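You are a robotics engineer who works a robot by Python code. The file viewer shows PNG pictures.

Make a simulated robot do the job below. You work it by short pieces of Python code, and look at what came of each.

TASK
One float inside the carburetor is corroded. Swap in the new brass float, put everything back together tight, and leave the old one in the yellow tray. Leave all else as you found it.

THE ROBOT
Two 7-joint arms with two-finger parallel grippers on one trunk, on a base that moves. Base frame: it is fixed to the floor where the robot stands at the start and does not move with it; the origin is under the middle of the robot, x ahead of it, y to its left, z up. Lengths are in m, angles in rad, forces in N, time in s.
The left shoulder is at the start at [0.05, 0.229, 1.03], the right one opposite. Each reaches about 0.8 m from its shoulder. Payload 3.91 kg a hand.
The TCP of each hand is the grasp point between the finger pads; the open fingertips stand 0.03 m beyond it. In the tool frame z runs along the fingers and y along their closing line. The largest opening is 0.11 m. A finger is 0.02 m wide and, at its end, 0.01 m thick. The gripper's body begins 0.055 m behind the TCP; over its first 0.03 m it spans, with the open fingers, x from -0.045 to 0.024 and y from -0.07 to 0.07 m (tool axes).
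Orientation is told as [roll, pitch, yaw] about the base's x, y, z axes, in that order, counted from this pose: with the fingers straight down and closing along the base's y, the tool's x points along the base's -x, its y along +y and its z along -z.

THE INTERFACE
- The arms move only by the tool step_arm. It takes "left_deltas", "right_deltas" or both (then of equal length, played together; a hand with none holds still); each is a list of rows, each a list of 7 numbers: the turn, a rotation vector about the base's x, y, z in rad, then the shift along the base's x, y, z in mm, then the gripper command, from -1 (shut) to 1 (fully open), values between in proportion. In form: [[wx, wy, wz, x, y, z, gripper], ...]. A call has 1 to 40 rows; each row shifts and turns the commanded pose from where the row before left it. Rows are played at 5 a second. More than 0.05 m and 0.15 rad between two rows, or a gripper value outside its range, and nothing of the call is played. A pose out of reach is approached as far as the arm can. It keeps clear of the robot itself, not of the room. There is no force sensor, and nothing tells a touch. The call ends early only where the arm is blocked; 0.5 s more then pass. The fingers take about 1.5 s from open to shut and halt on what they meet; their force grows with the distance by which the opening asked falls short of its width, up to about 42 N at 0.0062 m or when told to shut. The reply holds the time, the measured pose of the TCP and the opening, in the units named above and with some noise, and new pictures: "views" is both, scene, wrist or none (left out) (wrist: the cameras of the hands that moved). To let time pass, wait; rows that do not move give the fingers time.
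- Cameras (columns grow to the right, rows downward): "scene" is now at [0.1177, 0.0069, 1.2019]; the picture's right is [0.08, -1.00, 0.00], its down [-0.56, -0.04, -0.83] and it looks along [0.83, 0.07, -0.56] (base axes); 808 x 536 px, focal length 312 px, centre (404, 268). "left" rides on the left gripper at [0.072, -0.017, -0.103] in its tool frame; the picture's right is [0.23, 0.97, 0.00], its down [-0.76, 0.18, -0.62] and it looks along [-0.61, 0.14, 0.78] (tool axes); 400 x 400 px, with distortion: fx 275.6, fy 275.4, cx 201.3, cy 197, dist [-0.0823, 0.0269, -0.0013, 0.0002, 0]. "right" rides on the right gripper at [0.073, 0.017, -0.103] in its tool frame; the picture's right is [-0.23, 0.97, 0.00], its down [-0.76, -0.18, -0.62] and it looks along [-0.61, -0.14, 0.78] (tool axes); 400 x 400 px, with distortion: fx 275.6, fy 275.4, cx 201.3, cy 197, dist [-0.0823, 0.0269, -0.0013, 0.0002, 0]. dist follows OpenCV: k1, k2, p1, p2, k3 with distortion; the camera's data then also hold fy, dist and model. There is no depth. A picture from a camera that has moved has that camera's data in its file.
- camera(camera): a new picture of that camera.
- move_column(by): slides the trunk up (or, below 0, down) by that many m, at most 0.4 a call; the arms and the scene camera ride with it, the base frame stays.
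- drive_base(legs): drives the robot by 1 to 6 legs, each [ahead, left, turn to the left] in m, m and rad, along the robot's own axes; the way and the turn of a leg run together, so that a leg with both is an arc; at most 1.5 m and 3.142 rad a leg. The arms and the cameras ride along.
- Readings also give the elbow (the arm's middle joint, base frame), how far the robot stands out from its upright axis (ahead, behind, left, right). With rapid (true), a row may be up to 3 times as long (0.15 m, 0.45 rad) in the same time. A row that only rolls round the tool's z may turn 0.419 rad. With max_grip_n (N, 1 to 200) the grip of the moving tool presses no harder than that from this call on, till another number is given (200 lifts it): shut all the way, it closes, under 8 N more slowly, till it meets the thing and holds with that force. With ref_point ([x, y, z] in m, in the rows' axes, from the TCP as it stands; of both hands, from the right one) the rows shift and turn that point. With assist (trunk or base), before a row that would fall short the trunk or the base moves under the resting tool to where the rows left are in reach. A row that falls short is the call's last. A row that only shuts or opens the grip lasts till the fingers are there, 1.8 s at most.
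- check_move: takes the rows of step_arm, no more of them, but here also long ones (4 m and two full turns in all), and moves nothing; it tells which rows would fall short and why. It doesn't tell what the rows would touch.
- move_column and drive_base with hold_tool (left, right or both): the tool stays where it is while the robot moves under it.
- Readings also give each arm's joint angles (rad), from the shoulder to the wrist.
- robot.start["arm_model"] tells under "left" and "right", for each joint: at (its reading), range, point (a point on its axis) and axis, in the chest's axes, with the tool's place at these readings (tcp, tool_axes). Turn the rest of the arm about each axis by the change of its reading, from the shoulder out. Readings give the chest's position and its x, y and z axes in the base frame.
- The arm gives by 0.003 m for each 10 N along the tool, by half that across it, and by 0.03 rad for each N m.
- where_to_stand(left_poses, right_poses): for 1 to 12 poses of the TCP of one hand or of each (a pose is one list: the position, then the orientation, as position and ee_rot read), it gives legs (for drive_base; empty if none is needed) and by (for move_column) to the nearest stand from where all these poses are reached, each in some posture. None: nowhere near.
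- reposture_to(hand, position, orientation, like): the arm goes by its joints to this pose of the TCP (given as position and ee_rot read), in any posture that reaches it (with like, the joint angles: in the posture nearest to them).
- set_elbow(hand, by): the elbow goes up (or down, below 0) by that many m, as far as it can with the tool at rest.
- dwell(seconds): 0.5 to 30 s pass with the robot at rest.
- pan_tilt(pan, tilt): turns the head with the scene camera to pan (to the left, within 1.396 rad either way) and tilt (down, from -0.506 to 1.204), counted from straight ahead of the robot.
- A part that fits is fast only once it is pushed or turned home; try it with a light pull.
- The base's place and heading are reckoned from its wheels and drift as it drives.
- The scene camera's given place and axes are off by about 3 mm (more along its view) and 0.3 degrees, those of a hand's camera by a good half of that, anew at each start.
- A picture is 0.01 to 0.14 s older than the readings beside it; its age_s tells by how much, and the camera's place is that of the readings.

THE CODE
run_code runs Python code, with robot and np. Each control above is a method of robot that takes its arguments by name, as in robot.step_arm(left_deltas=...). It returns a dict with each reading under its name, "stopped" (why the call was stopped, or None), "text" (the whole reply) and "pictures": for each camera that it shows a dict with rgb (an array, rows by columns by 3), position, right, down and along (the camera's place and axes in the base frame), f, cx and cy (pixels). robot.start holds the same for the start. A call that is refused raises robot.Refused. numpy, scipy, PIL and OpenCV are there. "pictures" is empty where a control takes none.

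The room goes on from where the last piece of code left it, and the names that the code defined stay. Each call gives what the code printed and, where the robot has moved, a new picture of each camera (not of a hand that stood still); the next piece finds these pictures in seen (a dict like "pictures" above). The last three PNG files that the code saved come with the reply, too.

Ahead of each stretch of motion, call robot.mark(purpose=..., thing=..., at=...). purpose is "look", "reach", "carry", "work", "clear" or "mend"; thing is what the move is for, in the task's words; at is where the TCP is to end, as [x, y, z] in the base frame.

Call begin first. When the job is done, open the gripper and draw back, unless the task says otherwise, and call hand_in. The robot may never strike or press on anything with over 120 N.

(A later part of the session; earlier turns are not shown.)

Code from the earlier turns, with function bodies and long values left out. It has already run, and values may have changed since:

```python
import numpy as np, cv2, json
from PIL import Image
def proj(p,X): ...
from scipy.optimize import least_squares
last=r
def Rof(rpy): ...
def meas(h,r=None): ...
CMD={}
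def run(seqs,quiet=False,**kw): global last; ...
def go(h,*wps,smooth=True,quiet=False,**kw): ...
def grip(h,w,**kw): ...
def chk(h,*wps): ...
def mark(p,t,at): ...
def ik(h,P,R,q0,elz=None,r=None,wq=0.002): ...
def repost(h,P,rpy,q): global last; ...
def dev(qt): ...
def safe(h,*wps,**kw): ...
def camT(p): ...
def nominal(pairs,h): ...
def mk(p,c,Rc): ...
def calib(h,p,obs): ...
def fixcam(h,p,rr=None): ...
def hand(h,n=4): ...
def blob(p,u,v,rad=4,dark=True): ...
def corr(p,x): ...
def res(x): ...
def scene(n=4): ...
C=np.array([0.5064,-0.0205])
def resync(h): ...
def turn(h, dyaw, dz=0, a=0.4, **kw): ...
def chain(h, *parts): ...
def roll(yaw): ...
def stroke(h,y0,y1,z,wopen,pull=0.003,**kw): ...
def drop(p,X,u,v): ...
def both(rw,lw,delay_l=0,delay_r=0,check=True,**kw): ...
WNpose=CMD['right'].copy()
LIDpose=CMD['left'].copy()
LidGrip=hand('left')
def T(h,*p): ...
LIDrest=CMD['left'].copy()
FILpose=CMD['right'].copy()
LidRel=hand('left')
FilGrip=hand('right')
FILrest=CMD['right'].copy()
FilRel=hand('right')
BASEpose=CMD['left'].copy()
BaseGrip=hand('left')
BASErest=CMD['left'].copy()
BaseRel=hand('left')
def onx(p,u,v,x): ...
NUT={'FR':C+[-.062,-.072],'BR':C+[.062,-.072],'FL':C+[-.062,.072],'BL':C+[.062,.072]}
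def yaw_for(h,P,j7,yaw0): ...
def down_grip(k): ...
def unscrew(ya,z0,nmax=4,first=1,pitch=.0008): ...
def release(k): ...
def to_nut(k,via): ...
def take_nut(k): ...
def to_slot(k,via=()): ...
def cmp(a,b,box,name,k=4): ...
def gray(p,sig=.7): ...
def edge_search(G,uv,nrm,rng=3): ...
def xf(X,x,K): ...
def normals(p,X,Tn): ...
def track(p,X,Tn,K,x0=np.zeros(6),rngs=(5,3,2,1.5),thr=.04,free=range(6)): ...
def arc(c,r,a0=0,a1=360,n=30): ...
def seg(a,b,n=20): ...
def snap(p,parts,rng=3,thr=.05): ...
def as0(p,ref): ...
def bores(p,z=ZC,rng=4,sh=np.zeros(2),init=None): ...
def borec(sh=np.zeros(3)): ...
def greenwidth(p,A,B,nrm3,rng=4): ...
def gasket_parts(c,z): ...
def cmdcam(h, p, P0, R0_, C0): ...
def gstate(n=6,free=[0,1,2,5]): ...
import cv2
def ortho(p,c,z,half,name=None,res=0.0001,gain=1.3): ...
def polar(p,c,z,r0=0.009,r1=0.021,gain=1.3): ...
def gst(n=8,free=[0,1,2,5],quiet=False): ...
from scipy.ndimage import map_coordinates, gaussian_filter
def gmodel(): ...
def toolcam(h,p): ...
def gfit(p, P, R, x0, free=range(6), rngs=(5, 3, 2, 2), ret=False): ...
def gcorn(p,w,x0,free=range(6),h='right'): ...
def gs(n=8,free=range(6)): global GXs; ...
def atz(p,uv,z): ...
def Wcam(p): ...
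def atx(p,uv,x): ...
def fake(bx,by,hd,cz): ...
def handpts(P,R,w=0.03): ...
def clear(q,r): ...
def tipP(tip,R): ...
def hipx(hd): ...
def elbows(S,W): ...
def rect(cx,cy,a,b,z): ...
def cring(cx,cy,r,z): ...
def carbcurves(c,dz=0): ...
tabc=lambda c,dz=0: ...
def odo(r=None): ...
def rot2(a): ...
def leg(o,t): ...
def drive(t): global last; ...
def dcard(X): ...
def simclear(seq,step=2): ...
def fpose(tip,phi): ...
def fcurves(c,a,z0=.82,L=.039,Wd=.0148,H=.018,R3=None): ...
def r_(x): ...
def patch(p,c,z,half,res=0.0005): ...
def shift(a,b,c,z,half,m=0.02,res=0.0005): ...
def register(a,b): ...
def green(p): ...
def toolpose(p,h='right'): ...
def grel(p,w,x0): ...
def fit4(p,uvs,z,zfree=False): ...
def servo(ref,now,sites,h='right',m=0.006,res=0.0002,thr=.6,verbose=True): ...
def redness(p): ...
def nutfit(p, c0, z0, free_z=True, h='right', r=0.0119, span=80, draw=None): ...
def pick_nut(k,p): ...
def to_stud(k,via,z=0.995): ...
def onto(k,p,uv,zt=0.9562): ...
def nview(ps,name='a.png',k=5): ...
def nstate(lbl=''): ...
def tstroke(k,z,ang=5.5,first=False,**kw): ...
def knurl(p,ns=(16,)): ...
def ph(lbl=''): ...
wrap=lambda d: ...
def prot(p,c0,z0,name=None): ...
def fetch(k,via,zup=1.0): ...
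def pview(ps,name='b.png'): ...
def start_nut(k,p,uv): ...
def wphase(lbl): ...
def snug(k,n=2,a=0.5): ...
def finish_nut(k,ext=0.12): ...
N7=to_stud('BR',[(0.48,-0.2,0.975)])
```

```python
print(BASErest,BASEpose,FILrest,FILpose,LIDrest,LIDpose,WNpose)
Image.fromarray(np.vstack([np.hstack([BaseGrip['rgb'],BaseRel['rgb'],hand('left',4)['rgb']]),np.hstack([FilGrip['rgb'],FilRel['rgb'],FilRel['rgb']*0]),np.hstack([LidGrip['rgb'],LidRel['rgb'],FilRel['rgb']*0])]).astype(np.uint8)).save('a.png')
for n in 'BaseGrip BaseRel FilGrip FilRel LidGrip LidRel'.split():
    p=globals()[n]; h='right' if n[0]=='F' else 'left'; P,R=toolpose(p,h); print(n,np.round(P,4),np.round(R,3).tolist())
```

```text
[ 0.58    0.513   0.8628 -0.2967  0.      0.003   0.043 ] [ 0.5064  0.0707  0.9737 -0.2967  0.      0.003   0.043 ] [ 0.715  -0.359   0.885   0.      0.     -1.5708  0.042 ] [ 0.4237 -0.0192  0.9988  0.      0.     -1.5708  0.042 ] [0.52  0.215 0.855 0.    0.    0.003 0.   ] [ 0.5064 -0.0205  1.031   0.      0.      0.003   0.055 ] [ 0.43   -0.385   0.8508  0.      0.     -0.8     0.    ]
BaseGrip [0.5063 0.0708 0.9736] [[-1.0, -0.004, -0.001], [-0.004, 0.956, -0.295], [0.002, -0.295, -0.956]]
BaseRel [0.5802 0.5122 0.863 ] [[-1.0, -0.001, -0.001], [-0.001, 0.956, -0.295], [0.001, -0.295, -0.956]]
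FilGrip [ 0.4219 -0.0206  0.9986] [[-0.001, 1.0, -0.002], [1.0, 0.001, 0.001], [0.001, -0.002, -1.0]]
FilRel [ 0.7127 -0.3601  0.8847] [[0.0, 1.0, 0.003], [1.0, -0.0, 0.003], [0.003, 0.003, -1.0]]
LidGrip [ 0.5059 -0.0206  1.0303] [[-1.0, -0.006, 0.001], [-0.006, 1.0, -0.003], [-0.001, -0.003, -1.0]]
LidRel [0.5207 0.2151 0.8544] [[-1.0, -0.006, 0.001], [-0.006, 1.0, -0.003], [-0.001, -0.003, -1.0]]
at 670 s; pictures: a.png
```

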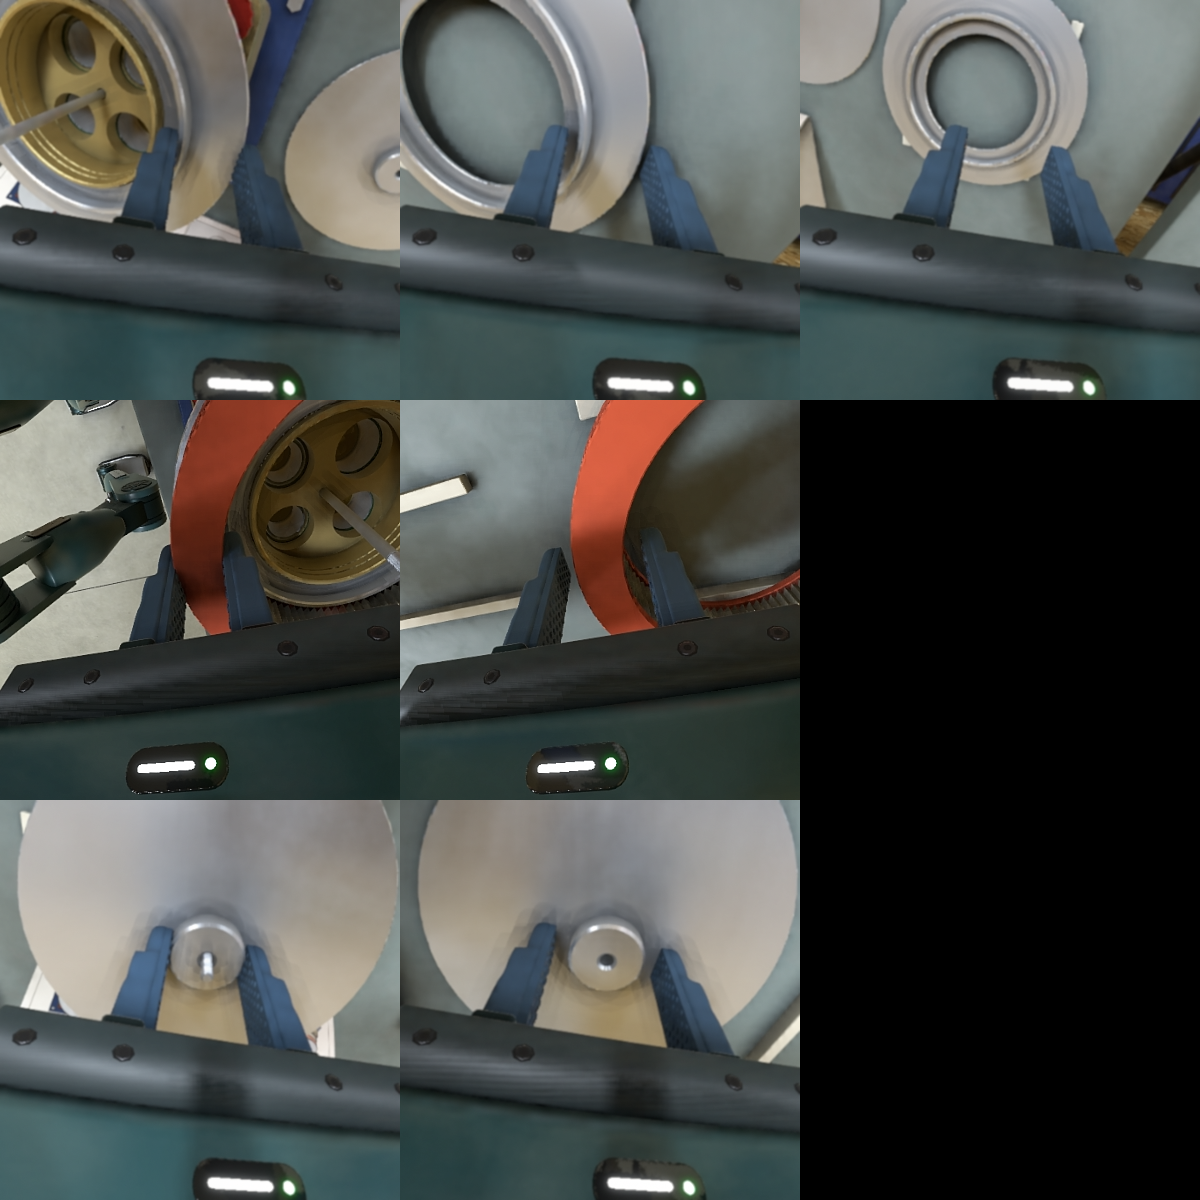

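```python
from scipy.ndimage import gaussian_filter, gaussian_filter1d
def gray(p): return cv2.cvtColor(p['rgb'],cv2.COLOR_RGB2GRAY).astype(float)
def edges(p,c,r,z,angs,rng=4,g=None,sign=0,thr=3):
    g=gray(p) if g is None else g
    U=np.c_[np.cos(angs),np.sin(angs),0*angs]; X=np.r_[c,z]+r*U
    a=proj(p,X); 
    T_=np.c_[-U[:,1],U[:,0],0*angs]; tn=proj(p,X+1e-4*T_)-a; n=np.c_[tn[:,1],-tn[:,0]]; n/=np.linalg.norm(n,axis=1)[:,None]
    n*=np.sign((n*(proj(p,X+1e-4*U)-a)).sum(1))[:,None]
    s=np.arange(-rng-2,rng+2.01,.1); q=a[:,None]+s[None,:,None]*n[:,None]
    H,W_=g.shape; ok=(q[...,0].min(1)>1)&(q[...,0].max(1)<W_-2)&(q[...,1].min(1)>1)&(q[...,1].max(1)<H-2)
    v=map_coordinates(g,[q[...,1],q[...,0]],order=1); d=gaussian_filter1d(v,6,axis=1,order=1)*10
    d=np.abs(d) if sign==0 else sign*d
    d=d[:,20:-20]; i=d.argmax(1); ok&=(d.max(1)>thr)&(i>0)&(i<d.shape[1]-1)
    return angs[ok],(a+s[20:-20][i][:,None]*n)[ok],n[ok]
def cfit(ps,c,r,z,free='xy',angs=None,rngs=(6,4,2.5),gf=None,sign=0,thr=3,vmax=205):
    if isinstance(ps,dict): ps=[ps]
    x=dict(x=c[0],y=c[1],r=r,z=z); angs=np.radians(np.arange(0,360,2.)) if angs is None else np.radians(angs)
    for rng in rngs:
        E=[]
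        for p in ps:
            a,t,n=edges(p,[x['x'],x['y']],x['r'],x['z'],angs,rng,gf(p) if gf else None,sign,thr)
            k=t[:,1]<(vmax if p['rgb'].shape[1]==400 else 1e9); E.append((a[k],t[k],n[k]))
        def res(v):
            y=dict(x,**dict(zip(free,v)))
            return np.concatenate([((proj(p,np.c_[y['x']+y['r']*np.cos(a),y['y']+y['r']*np.sin(a),y['z']+0*a])-t)*n).sum(1) for p,(a,t,n) in zip(ps,E)])
        o=least_squares(res,[x[k] for k in free],loss='cauchy',f_scale=.5,x_scale=.001); x.update(zip(free,o.x))
    e=res(o.x); return np.array([x[k] for k in 'xyzr']),int((np.abs(e)<.7).sum()),len(e)
L0=hand('left',10)
print(toolpose(L0,'left')[0])
cb=np.array([0.58,0.4218])
Image.fromarray(np.hstack([ortho(BaseRel,cb,0.838,.125,res=.0004),ortho(L0,cb,0.838,.125,res=.0004)])).save('a.png')
Image.fromarray(np.hstack([ortho(BaseGrip,C,0.949,.125,res=.0004)])).save('b.png')
```

```text
[0.5597 0.471  0.99  ]
at 670 s; pictures: a.png, b.png
```

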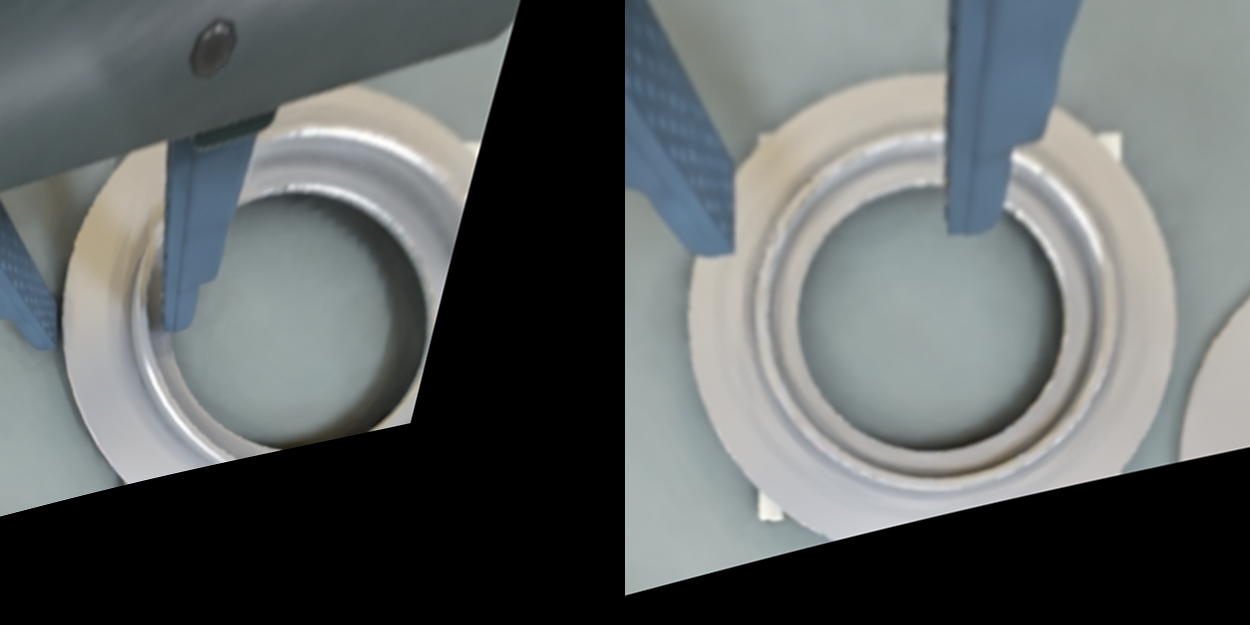

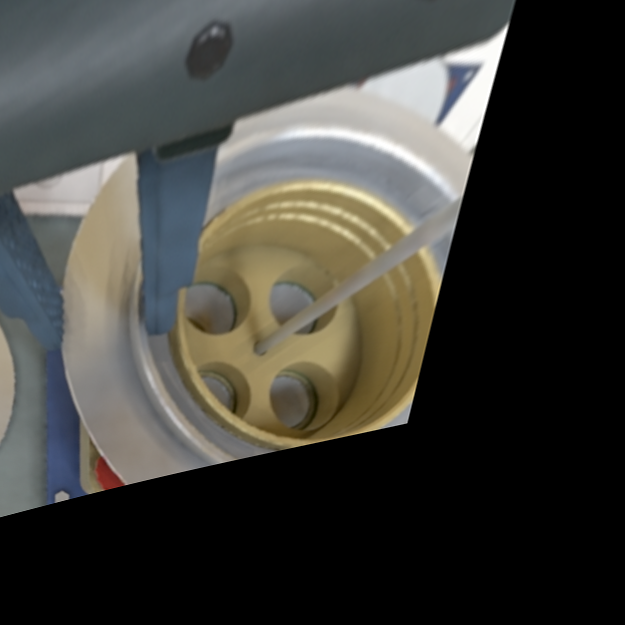

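```python
for z in(0.828,0.831,0.834,0.838):
    a=cfit(BaseRel,cb+[-.004,0.003],.098,z,'xyr',angs=np.r_[np.arange(45,88,1.5),np.arange(100,135,1.5),np.arange(-40,5,1.5)],rngs=(10,6,3,2.5),vmax=235)
    b=cfit(L0,cb,.097,z,'xyr',angs=np.r_[np.arange(-130,-30,1.5),np.arange(0,40,1.5),np.arange(85,150,1.5)],rngs=(6,4,2.5))
    c=cfit(BaseRel,cb+[-.004,0.003],.052,z,'xyr',angs=np.r_[np.arange(-110,25,1.5),np.arange(110,170,1.5)],rngs=(10,6,3,2.5),sign=1)
    d=cfit(L0,cb,.052,z,'xyr',angs=np.r_[np.arange(0,320,2)],rngs=(6,4,2.5),sign=1)
    print(z); [print('  ',np.round(v[0],4),v[1:]) for v in(a,b,c,d)]
```

```text
0.828
   [0.582  0.418  0.828  0.1037] (69, 72)
   [0.5813 0.4221 0.828  0.1015] (131, 134)
   [0.5819 0.4198 0.828  0.056 ] (111, 112)
   [0.581  0.4226 0.828  0.0556] (160, 160)
0.831
   [0.5804 0.4204 0.831  0.1015] (69, 72)
   [0.5803 0.4227 0.831  0.1003] (131, 134)
   [0.5803 0.4221 0.831  0.0548] (110, 112)
   [0.5799 0.4231 0.831  0.055 ] (160, 160)
0.834
   [0.5788 0.4227 0.834  0.0992] (69, 72)
   [0.5793 0.4232 0.834  0.0992] (131, 134)
   [0.5787 0.4244 0.834  0.0535] (111, 112)
   [0.5789 0.4237 0.834  0.0543] (160, 160)
0.838
   [0.5767 0.4258 0.838  0.0962] (69, 72)
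   [0.5778 0.4239 0.838  0.0976] (131, 134)
   [0.5766 0.4274 0.838  0.0519] (110, 112)
   [0.5775 0.4244 0.838  0.0535] (160, 160)
at 670 s; pictures: none, as the robot has not moved
```

```python
mark('clear','thumb nut',[0.715,-0.359,0.955])
grip('right',0.033)
y0=CMD['right'][5]; y=-np.pi/2
safe('right',dict(z=0.99,v=.016),dict(p=[0.60,-0.17,1.005],yaw=y0+(y-y0)*.3,a=.148,w=.036),dict(p=[0.685,-0.31,0.99],yaw=y0+(y-y0)*.8,a=.148,w=.042),dict(p=[0.715,-0.359,0.955],yaw=y,a=.148))
mark('reach','air cleaner base',BASErest[:3])
zt=Rof(BASErest[3:6])[:,2]
safe('left',dict(p=BASErest[:3]-0.055*zt,roll=BASErest[3]),dict(p=BASErest[:3]-0.018*zt,v=.012))
L1=hand('left',10)
P,R=toolpose(L1,'left'); print(P)
b=cfit(L1,cb,.1,.8325,'xy',angs=np.r_[np.arange(45,88,1.5),np.arange(100,135,1.5),np.arange(-40,5,1.5)],rngs=(6,3,2.5),vmax=235);print(b)
b=cfit(BaseRel,cb,.1,.8325,'xy',angs=np.r_[np.arange(45,88,1.5),np.arange(100,135,1.5),np.arange(-40,5,1.5)],rngs=(6,3,2.5),vmax=235);print(b)
for q in(L1,BaseRel): print(cfit(q,cb,.0545,.8325,'xy',angs=np.r_[np.arange(-110,25,1.5),np.arange(110,170,1.5)],rngs=(6,3,2.5),sign=1))
```

```text
right t=671.1 P=[ 0.5692 -0.0901  0.9512] err_mm=[-0.7  0.7 -0.6] yaw=-4.962 rerr=[-0.002  0.003  0.006] w=0.0324 j7=2.904 
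right t=677.2 P=[ 0.7139 -0.3602  0.9535] err_mm=[-1.1 -1.2 -1.5] yaw=-1.571 rerr=[0.004 0.002 0.001] w=0.0419 j7=-1.471 
left t=679.4 P=[0.5798 0.5186 0.8805] err_mm=[-0.2  0.3  0.5] yaw=0.003 rerr=[-0.001 -0.001  0.001] w=0.0433 j7=-0.211 
[0.5798 0.5186 0.8805]
(array([0.5799, 0.423 , 0.8325, 0.1   ]), 79, 80)
(array([0.5797, 0.4219, 0.8325, 0.1   ]), 69, 72)
(array([0.5797, 0.4239, 0.8325, 0.0545]), 126, 127)
(array([0.5794, 0.4227, 0.8325, 0.0545]), 81, 109)
at 679 s; pictures: scene, right, left
```

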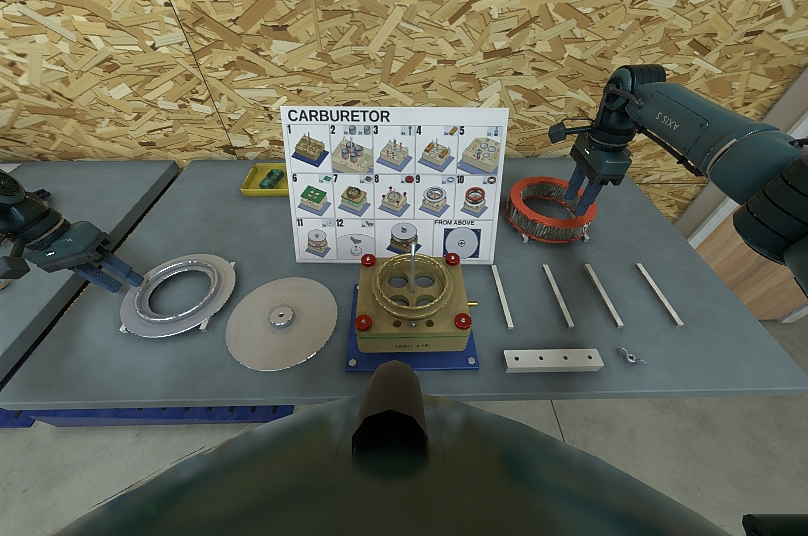

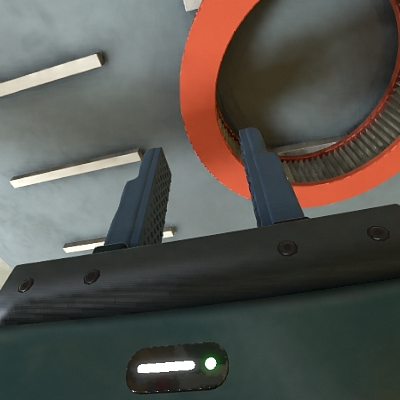

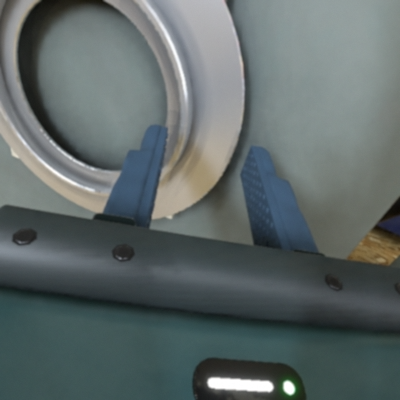

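```python
run({'left':chain('left',[dict(p=[0.5805,0.513,0.8624],v=.008)],('g',0.))},max_grip_n=200)
L2=hand('left',10)
AO=np.r_[np.arange(45,88,1.5),np.arange(100,135,1.5),np.arange(-40,5,1.5)]
b=cfit(L2,cb,.1,.8325,'xy',angs=AO,rngs=(6,3,2.5),vmax=235);print(b, b[0][:3]-toolpose(L2,'left')[0])
b=cfit(BaseGrip,C,.1,.8325+.1106,'xy',angs=AO,rngs=(6,3,2.5),vmax=235);print(b, b[0][:3]-toolpose(BaseGrip,'left')[0])
cmp(BaseGrip,L2,(0,0,300,260),'a.png',4)
```

```text
left t=681.2 P=[0.5795 0.5137 0.8624] err_mm=[-1.   0.7  0. ] yaw=0.003 rerr=[-0.001 -0.001  0.001] w=0.0322 j7=-0.216 
(array([0.5785, 0.4234, 0.8325, 0.1   ]), 66, 72) [-0.001  -0.0903 -0.0299]
(array([ 0.506 , -0.0195,  0.9431,  0.1   ]), 60, 68) [-0.0003 -0.0904 -0.0305]
at 681 s; pictures: scene, left, a.png
```

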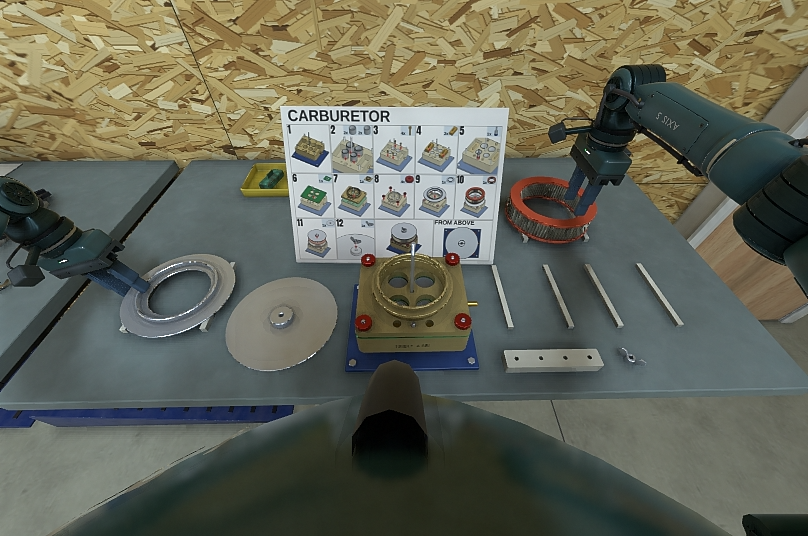

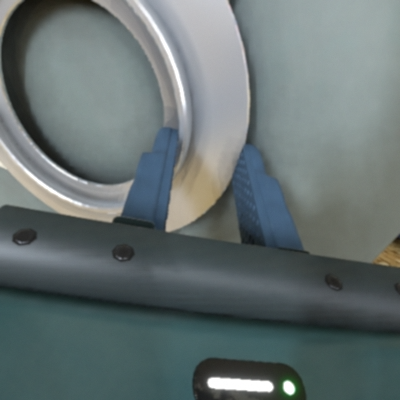

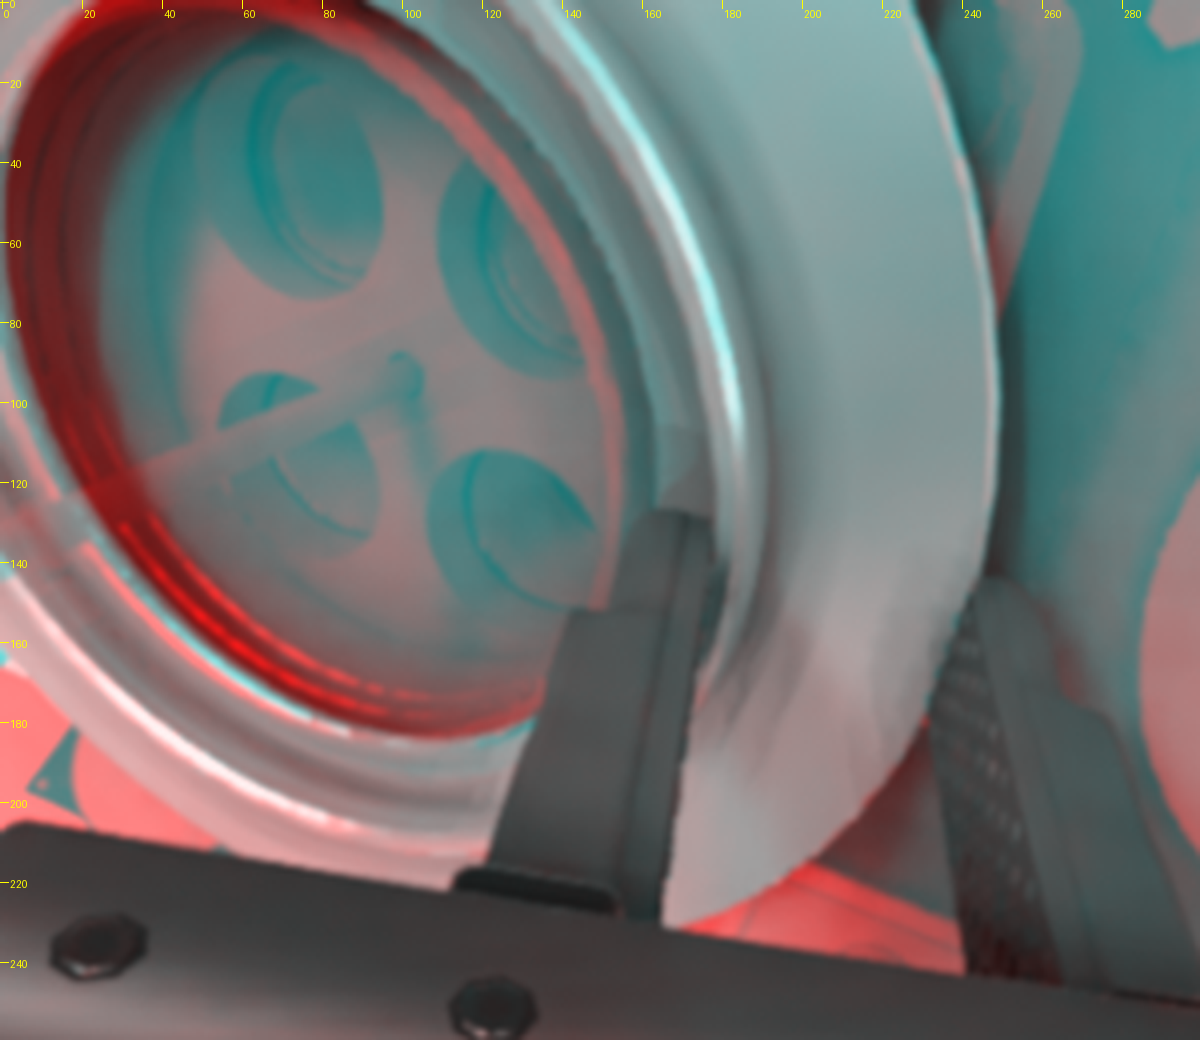

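```python
mark('carry','air cleaner base',BASEpose[:3])
safe('left',dict(p=[0.5805,0.513,0.89],v=.012),dict(p=[0.565,0.44,0.98],v=.028),dict(p=[0.525,0.25,1.08],v=.03),dict(p=[0.508,0.10,1.085],v=.028),dict(p=[0.5068,0.0705,1.065],v=.02),dict(p=[0.5068,0.0705,1.002],v=.016))
L3=hand('left',10); P3,R3=toolpose(L3,'left')
d=P3-toolpose(L2,'left')[0]
print(cfit(L3,np.array([0.5785,0.4234])+d[:2],.1,.8325+d[2],'xy',angs=AO,rngs=(6,3,2.5),vmax=235))
cmp(L2,L3,(0,0,300,260),'a.png',4)
```

```text
left t=687.5 P=[0.5074 0.0718 1.0011] err_mm=[ 0.6  1.3 -0.9] yaw=0.003 rerr=[ 0.001 -0.001 -0.002] w=0.0322 j7=1.285 
(array([ 0.5059, -0.0184,  0.9712,  0.1   ]), 50, 68)
at 688 s; pictures: scene, left, a.png
```

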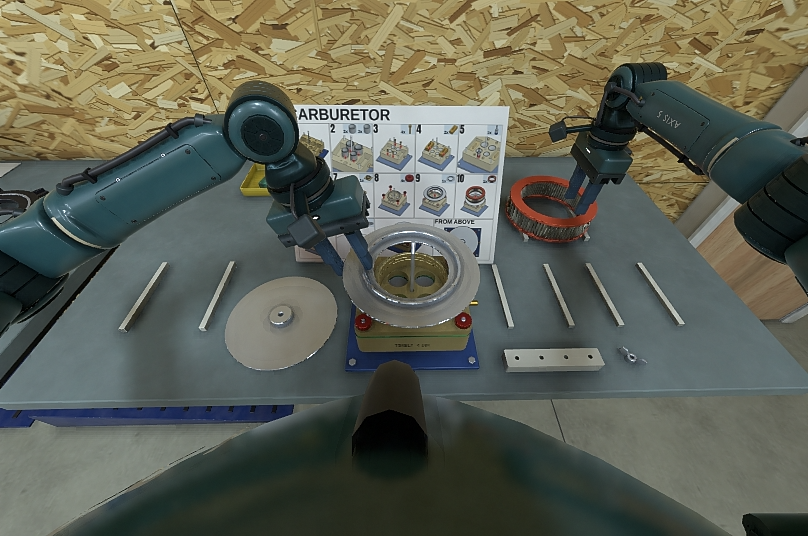

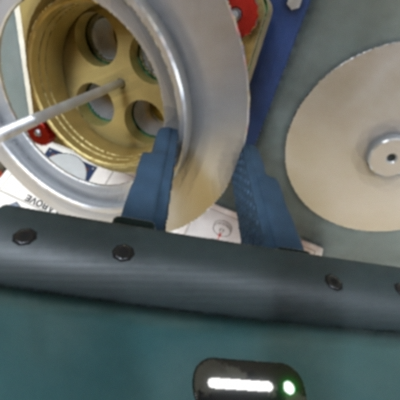

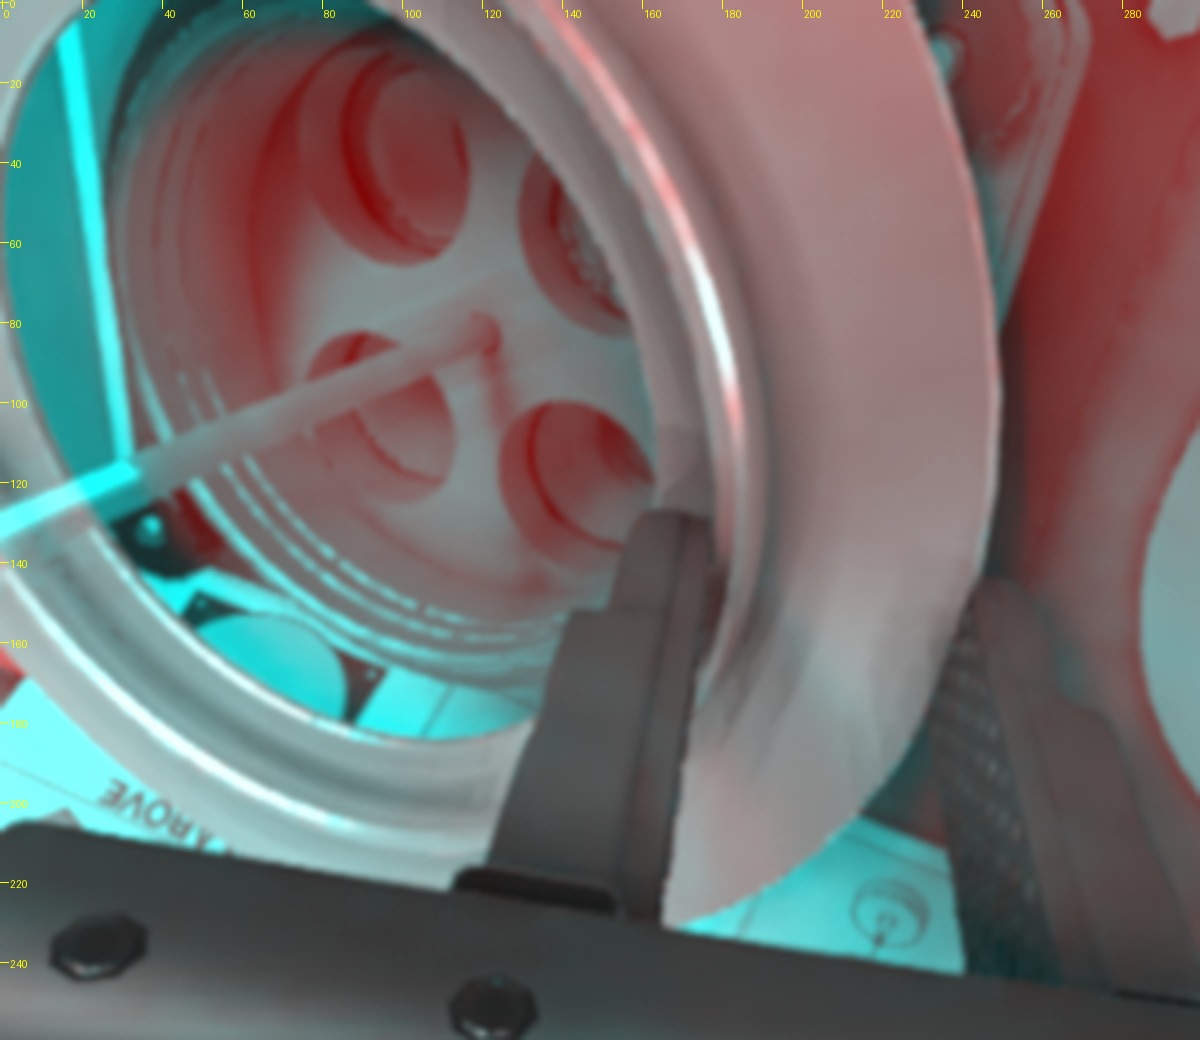

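```python
for z in (0.917,0.92,0.923):
    print(z); servo(BaseGrip,L3,[(C,z,.008),(C+[.015,-.015],z,.012),(C+[-.015,-.015],z,.012),(C+[.012,.012],z,.010)],'left',thr=.5)
Image.fromarray(np.hstack([ortho(BaseGrip,C,0.92,.05,res=.0002),ortho(L3,C,0.92,.05,res=.0002)])).save('a.png')
Image.fromarray(np.hstack([ortho(BaseGrip,C,0.952,.065,res=.0002),ortho(L3,C,0.952,.065,res=.0002)])).save('b.png')
```

```text
0.917
   [ 0.506 -0.02 ] [0.01 0.17] 0.97
   [ 0.521 -0.036] [ 0.21 -0.59] 0.97
   [ 0.491 -0.036] [1.   0.01] 0.95
   [ 0.518 -0.008] [ 0.57 -0.43] 0.97
move mm [  0.8   -2.11 -29.08] dyaw -0.006 obj shift [ 1.06 -1.13] -1.58 -0.0095
0.92
   [ 0.506 -0.02 ] [ 0.13 -0.12] 0.97
   [ 0.521 -0.036] [ 0.47 -0.95] 0.97
   [ 0.491 -0.036] [ 1.21 -0.39] 0.96
   [ 0.518 -0.008] [ 0.72 -0.6 ] 0.96
move mm [  0.27  -1.88 -28.14] dyaw -0.0024 obj shift [ 0.87 -0.89] -0.64 -0.0059
0.923
   [ 0.506 -0.02 ] [ 0.3  -0.48] 0.97
   [ 0.521 -0.036] [ 0.76 -1.48] 0.97
   [ 0.491 -0.036] [ 1.33 -0.64] 0.96
   [ 0.518 -0.008] [ 0.93 -0.84] 0.96
move mm [  0.34  -1.85 -27.62] dyaw -0.0032 obj shift [ 0.88 -0.87] -0.12 -0.0067
at 688 s; pictures: a.png, b.png
```

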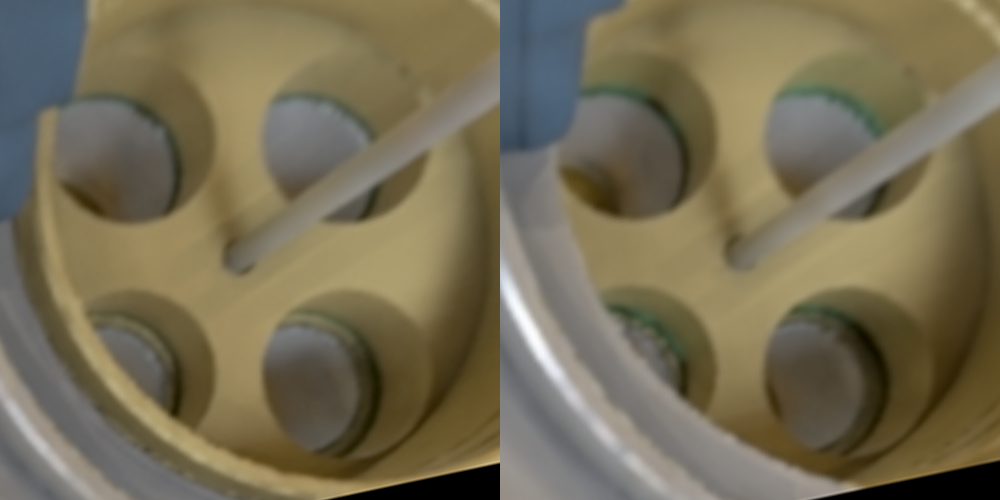

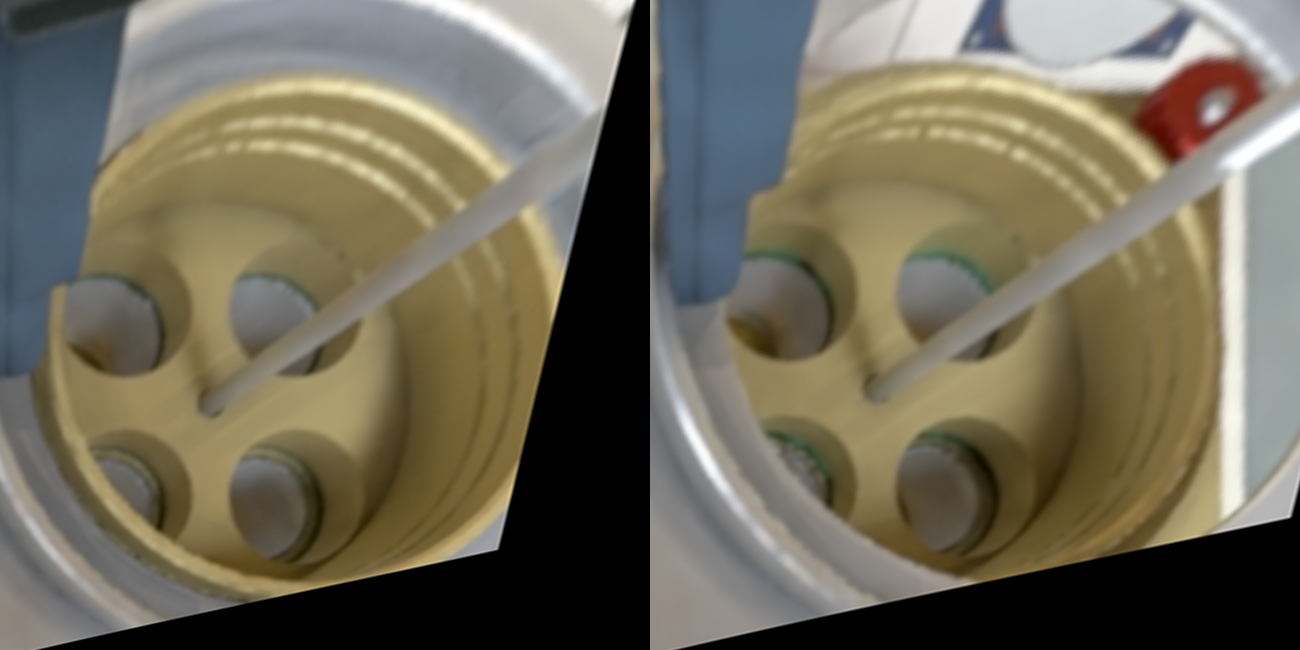

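```python
go('left',dict(p=[0.507,0.0692,0.99],v=.008),dict(p=[0.507,0.0692,0.9735],v=.004))
L4=hand('left',10); P4,R4=toolpose(L4,'left')
print(cfit(L4,C,.1,.9431,'xy',angs=AO,rngs=(6,3,2.5),vmax=235))
z=.92; servo(BaseGrip,L4,[(C,z,.008),(C+[.015,-.015],z,.012),(C+[-.015,-.015],z,.012),(C+[.012,.012],z,.010)],'left',thr=.5)
cmp(BaseGrip,L4,(0,0,300,260),'a.png',4)
```

```text
left t=689.7 P=[0.5081 0.0708 0.973 ] err_mm=[ 1.1  1.6 -0.5] yaw=0.003 rerr=[-0.001 -0.001 -0.001] w=0.0322 j7=1.262 
(array([ 0.5068, -0.0194,  0.9431,  0.1   ]), 59, 68)
   [ 0.506 -0.02 ] [0.18 0.39] 0.97
   [ 0.521 -0.036] [0.07 0.19] 0.95
   [ 0.491 -0.036] [0.3  0.54] 0.99
   [ 0.518 -0.008] [0.56 0.14] 0.99
move mm [-0.08  0.06  0.08] dyaw -0.0103 obj shift [ 0.52 -0.05] -0.52 -0.0128
at 690 s; pictures: scene, left, a.png
```

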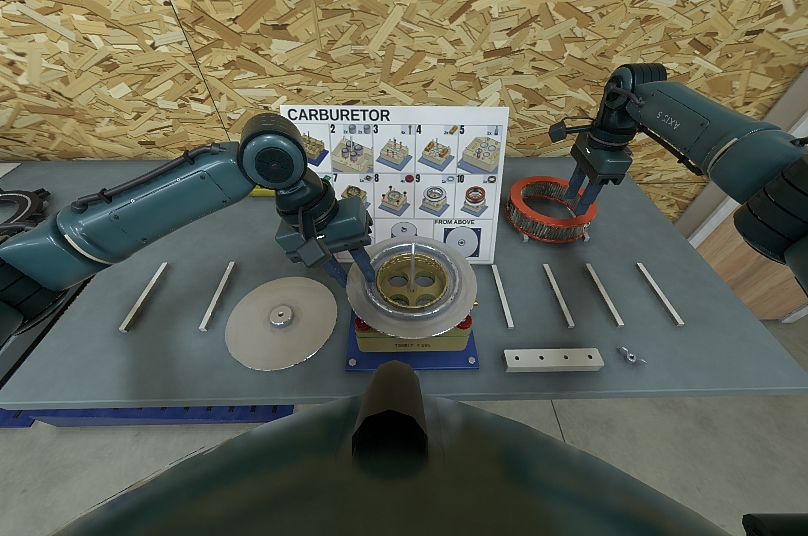

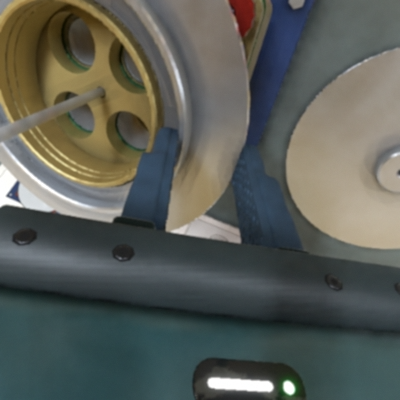

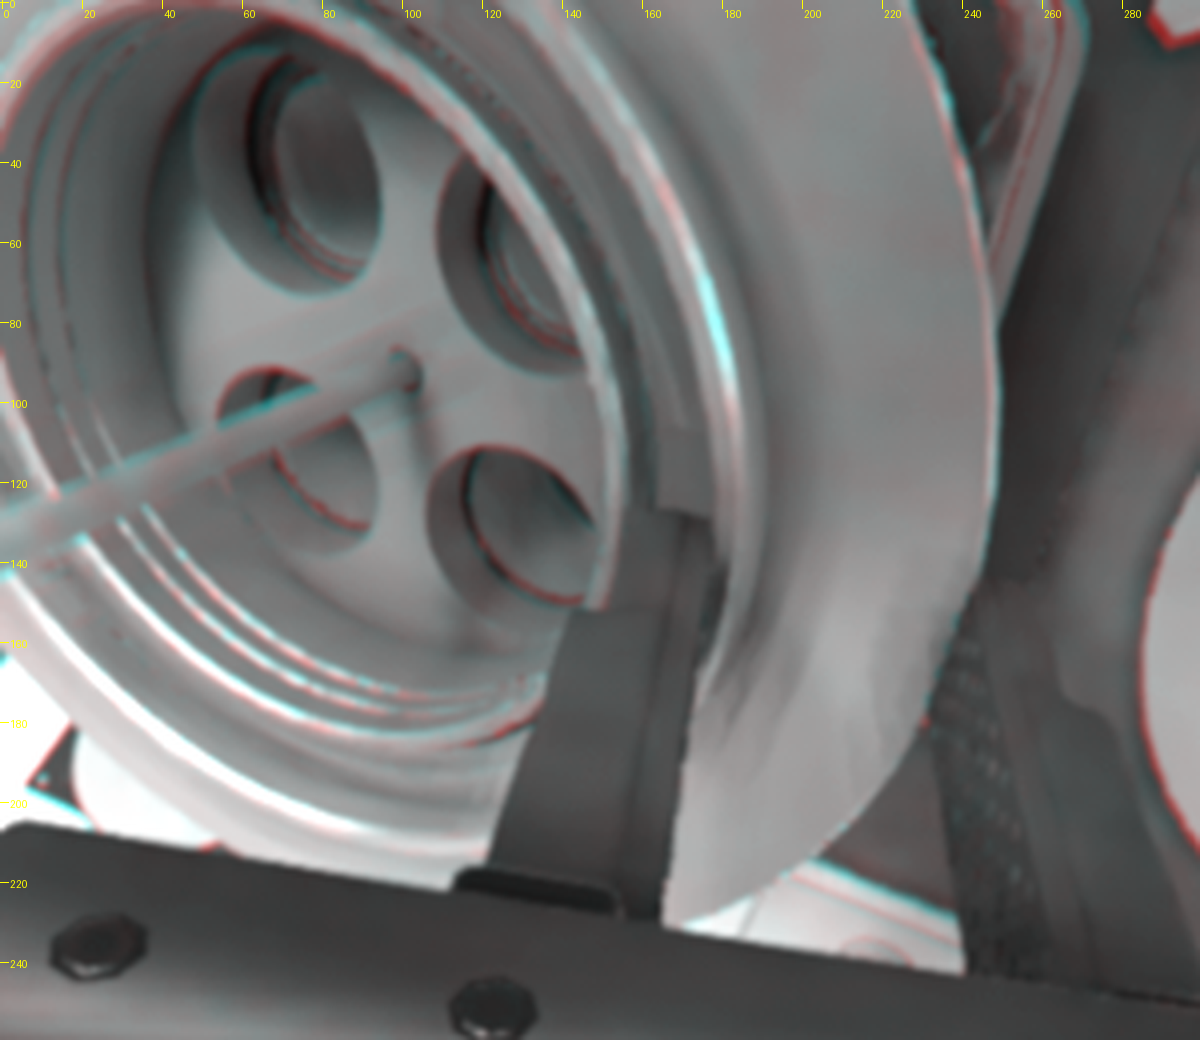

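```python
mark('clear','air cleaner base',[0.52,0.215,0.895])
zt=Rof(CMD['left'][3:6])[:,2]
grip('left',0.041)
L5=hand('left',8)
safe('left',dict(p=CMD['left'][:3]-0.03*zt,v=.012),dict(p=[0.513,0.15,1.0],roll=-0.15,w=.05),dict(p=[0.52,0.21,0.95],roll=0,w=.055),dict(p=[0.52,0.215,0.895],v=.016))
L6=hand('left',10)
R0=hand('right',10)
def orange(p):
    a=p['rgb'].astype(float); return 255*(a[...,0]-a[...,2])/(a.sum(2)+30)
cf=np.array([0.715+.084,-0.359])
Image.fromarray(np.hstack([ortho(FilRel,cf,0.885,.125,res=.0004),ortho(R0,cf,0.885,.125,res=.0004)])).save('a.png')
cmp(BaseGrip,L5,(0,0,300,260),'b.png',3)
```

```text
left t=690.2 P=[0.5082 0.0707 0.9732] err_mm=[ 1.2  1.5 -0.3] yaw=0.003 rerr=[-0.001 -0.001 -0.001] w=0.0411 j7=1.262 
left t=693.1 P=[0.52   0.2168 0.8936] err_mm=[ 0.   1.8 -1.4] yaw=0.003 rerr=[-0.001  0.006  0.002] w=0.0547 j7=1.0
at 693 s; pictures: scene, left, a.png, b.png
```

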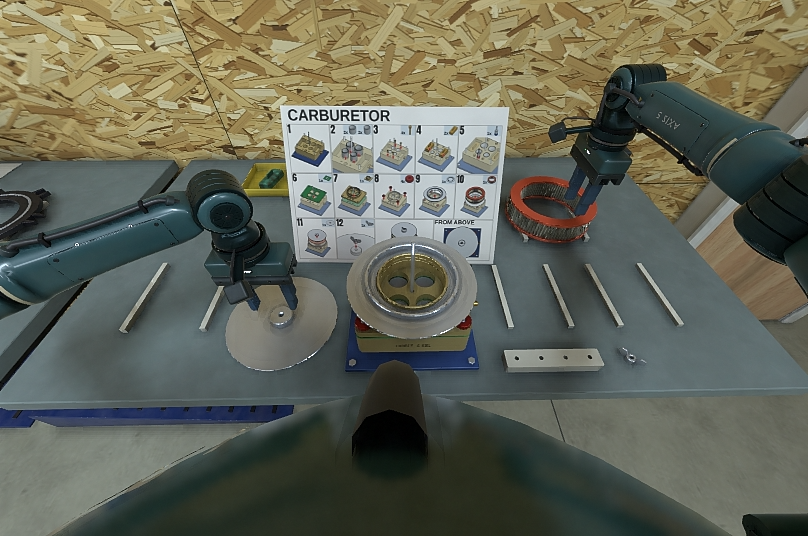

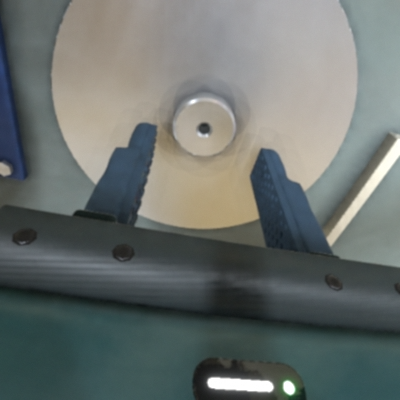

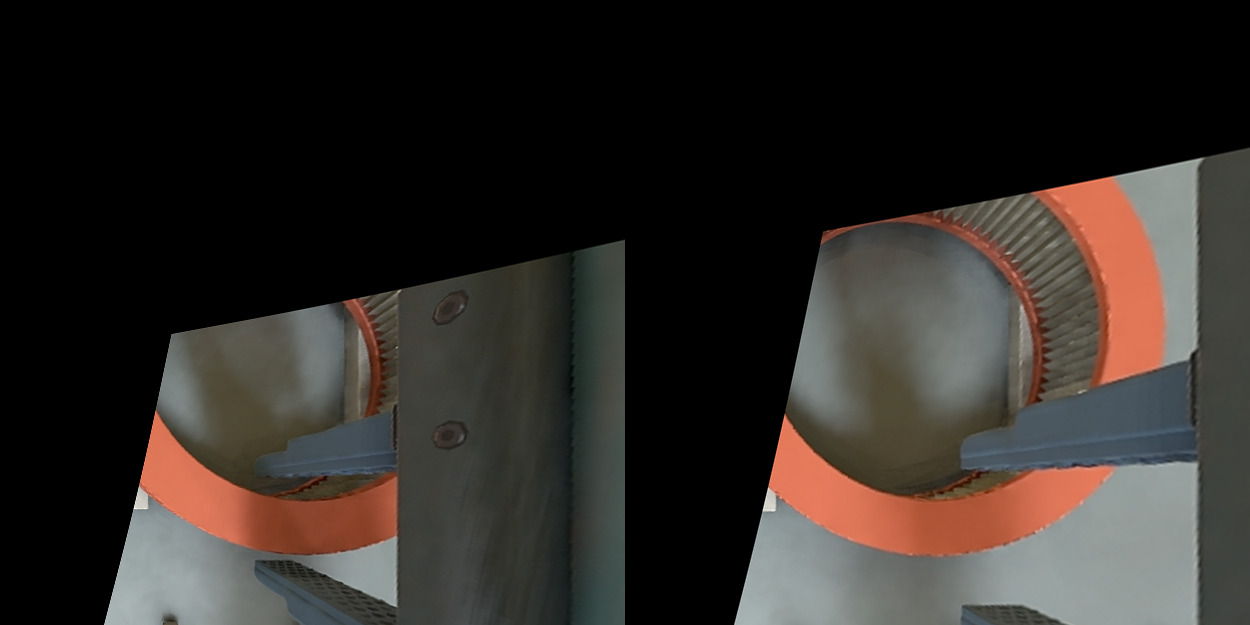

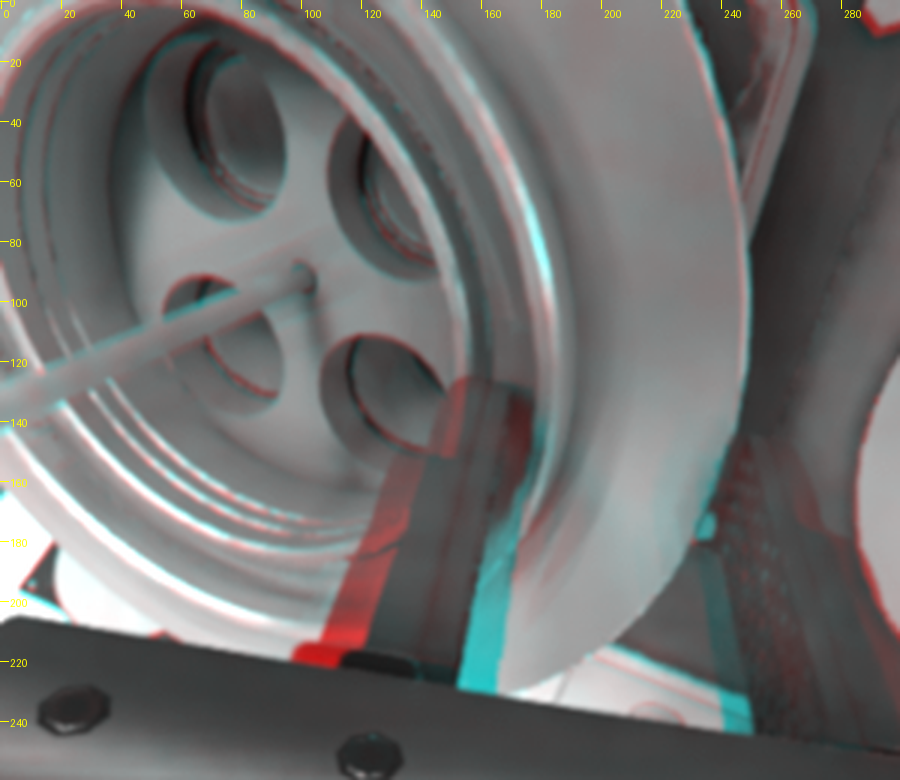

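```python
AF=np.r_[np.arange(135,200,1.),np.arange(200,220,1.),np.arange(-100,-55,1.)]
for z in(0.882,0.884,0.886):
    print(z,cfit(FilRel,cf,.096,z,'xy',angs=np.arange(138,200,1.),gf=orange,sign=-1,vmax=235,rngs=(8,4,2.5)),cfit(R0,cf,.096,z,'xyr',angs=AF,gf=orange,sign=-1,rngs=(8,4,2.5)))
print(cfit(FilGrip,C,.096,.884+.1139,'xy',angs=np.arange(138,200,1.),gf=orange,sign=-1,vmax=235,rngs=(8,4,2.5)))
```

```text
0.882 (array([ 0.7973, -0.3581,  0.882 ,  0.096 ]), 52, 62) (array([ 0.7953, -0.3586,  0.882 ,  0.0943]), 118, 118)
0.884 (array([ 0.7978, -0.3571,  0.884 ,  0.096 ]), 53, 62) (array([ 0.7945, -0.3578,  0.884 ,  0.0932]), 118, 118)
0.886 (array([ 0.7983, -0.3563,  0.886 ,  0.096 ]), 44, 62) (array([ 0.7938, -0.357 ,  0.886 ,  0.0921]), 118, 118)
(array([ 0.5071, -0.0178,  0.9979,  0.096 ]), 41, 62)
at 693 s; pictures: none, as the robot has not moved
```

```python
AG=np.arange(138,200,1.)
for z in(0.880,0.881,0.882):
    print(z)
    print('  ',cfit(FilRel,cf,.095,z,'xy',angs=AG,gf=orange,sign=-1,vmax=235,rngs=(8,4,2.5)),cfit(R0,cf,.095,z,'xy',angs=AF,gf=orange,sign=-1,rngs=(8,4,2.5)))
    print('  ',cfit(FilRel,cf,.0725,z,'xy',angs=np.arange(120,165,1.),gf=orange,sign=1,vmax=235,rngs=(8,4,2.5)),cfit(R0,cf,.0725,z,'xyr',angs=np.r_[np.arange(120,165,1.),np.arange(-100,-50,1)],gf=orange,sign=1,rngs=(8,4,2.5)))
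    print('  ',cfit(FilGrip,C,.095,z+.1139,'xy',angs=AG,gf=orange,sign=-1,vmax=235,rngs=(8,4,2.5)))
```

```text
0.88
   (array([ 0.7957, -0.3592,  0.88  ,  0.095 ]), 55, 61) (array([ 0.7956, -0.3597,  0.88  ,  0.095 ]), 116, 118)
   (array([ 0.7965, -0.3607,  0.88  ,  0.0725]), 45, 45) (array([ 0.7936, -0.3589,  0.88  ,  0.0688]), 85, 93)
   (array([ 0.5049, -0.0198,  0.9939,  0.095 ]), 39, 62)
0.881
   (array([ 0.7959, -0.3587,  0.881 ,  0.095 ]), 54, 62) (array([ 0.7959, -0.3589,  0.881 ,  0.095 ]), 118, 118)
   (array([ 0.7964, -0.3605,  0.881 ,  0.0725]), 44, 44) (array([ 0.7933, -0.3585,  0.881 ,  0.0684]), 85, 93)
   (array([ 0.5052, -0.0194,  0.9949,  0.095 ]), 40, 62)
0.882
   (array([ 0.7962, -0.358 ,  0.882 ,  0.095 ]), 53, 62) (array([ 0.796 , -0.3581,  0.882 ,  0.095 ]), 102, 118)
   (array([ 0.7963, -0.3602,  0.882 ,  0.0725]), 44, 44) (array([ 0.7929, -0.3581,  0.882 ,  0.068 ]), 85, 93)
   (array([ 0.5055, -0.0188,  0.9959,  0.095 ]), 41, 62)
at 693 s; pictures: none, as the robot has not moved
```

```python
mark('reach','air filter',FILrest[:3])
run({'right':chain('right',[dict(p=[0.714,-0.359,0.915],v=.02),dict(p=[0.714,-0.359,0.8855],v=.012)],('g',0.))},max_grip_n=22)
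R1=hand('right',10)
b=cfit(R1,cf,.095,.881,'xy',angs=np.arange(138,170,1.),gf=orange,sign=-1,vmax=235,rngs=(8,4,2.5)); print(b,b[0][:3]-toolpose(R1)[0])
b=cfit(FilGrip,C,.095,.9949,'xy',angs=np.arange(138,170,1.),gf=orange,sign=-1,vmax=235,rngs=(8,4,2.5)); print(b,b[0][:3]-toolpose(FilGrip)[0])
cmp(FilGrip,R1,(100,0,400,260),'a.png',4)
```

```text
Traceback (most recent call last):
  File "code10", line 52, in run
    for h in seqs: rep(h)
                   ~~~^^^
  File "code10", line 38, in rep
    P,R=meas(h); c=CMD[h]; Rc=Rof(c[3:6])
        ~~~~^^^
  File "code8", line 10, in meas
    return toW(r[h+'_position']), RW.T@Rof(r[h+'_ee_rot'])
                                       ~~~^^^^^^^^^^^^^^^^
  File "code8", line 7, in Rof
    def Rof(rpy): return Rot.from_euler('xyz',rpy).as_matrix()@R0
                         ~~~~~~~~~~~~~~~~~~~~~~~~~~~~~~~~~~~~~^~~
ValueError: matmul: Input operand 1 does not have enough dimensions (has 0, gufunc core with signature (n?,k),(k,m?)->(n?,m?) requires 1)
at 696 s; pictures: scene, right
```

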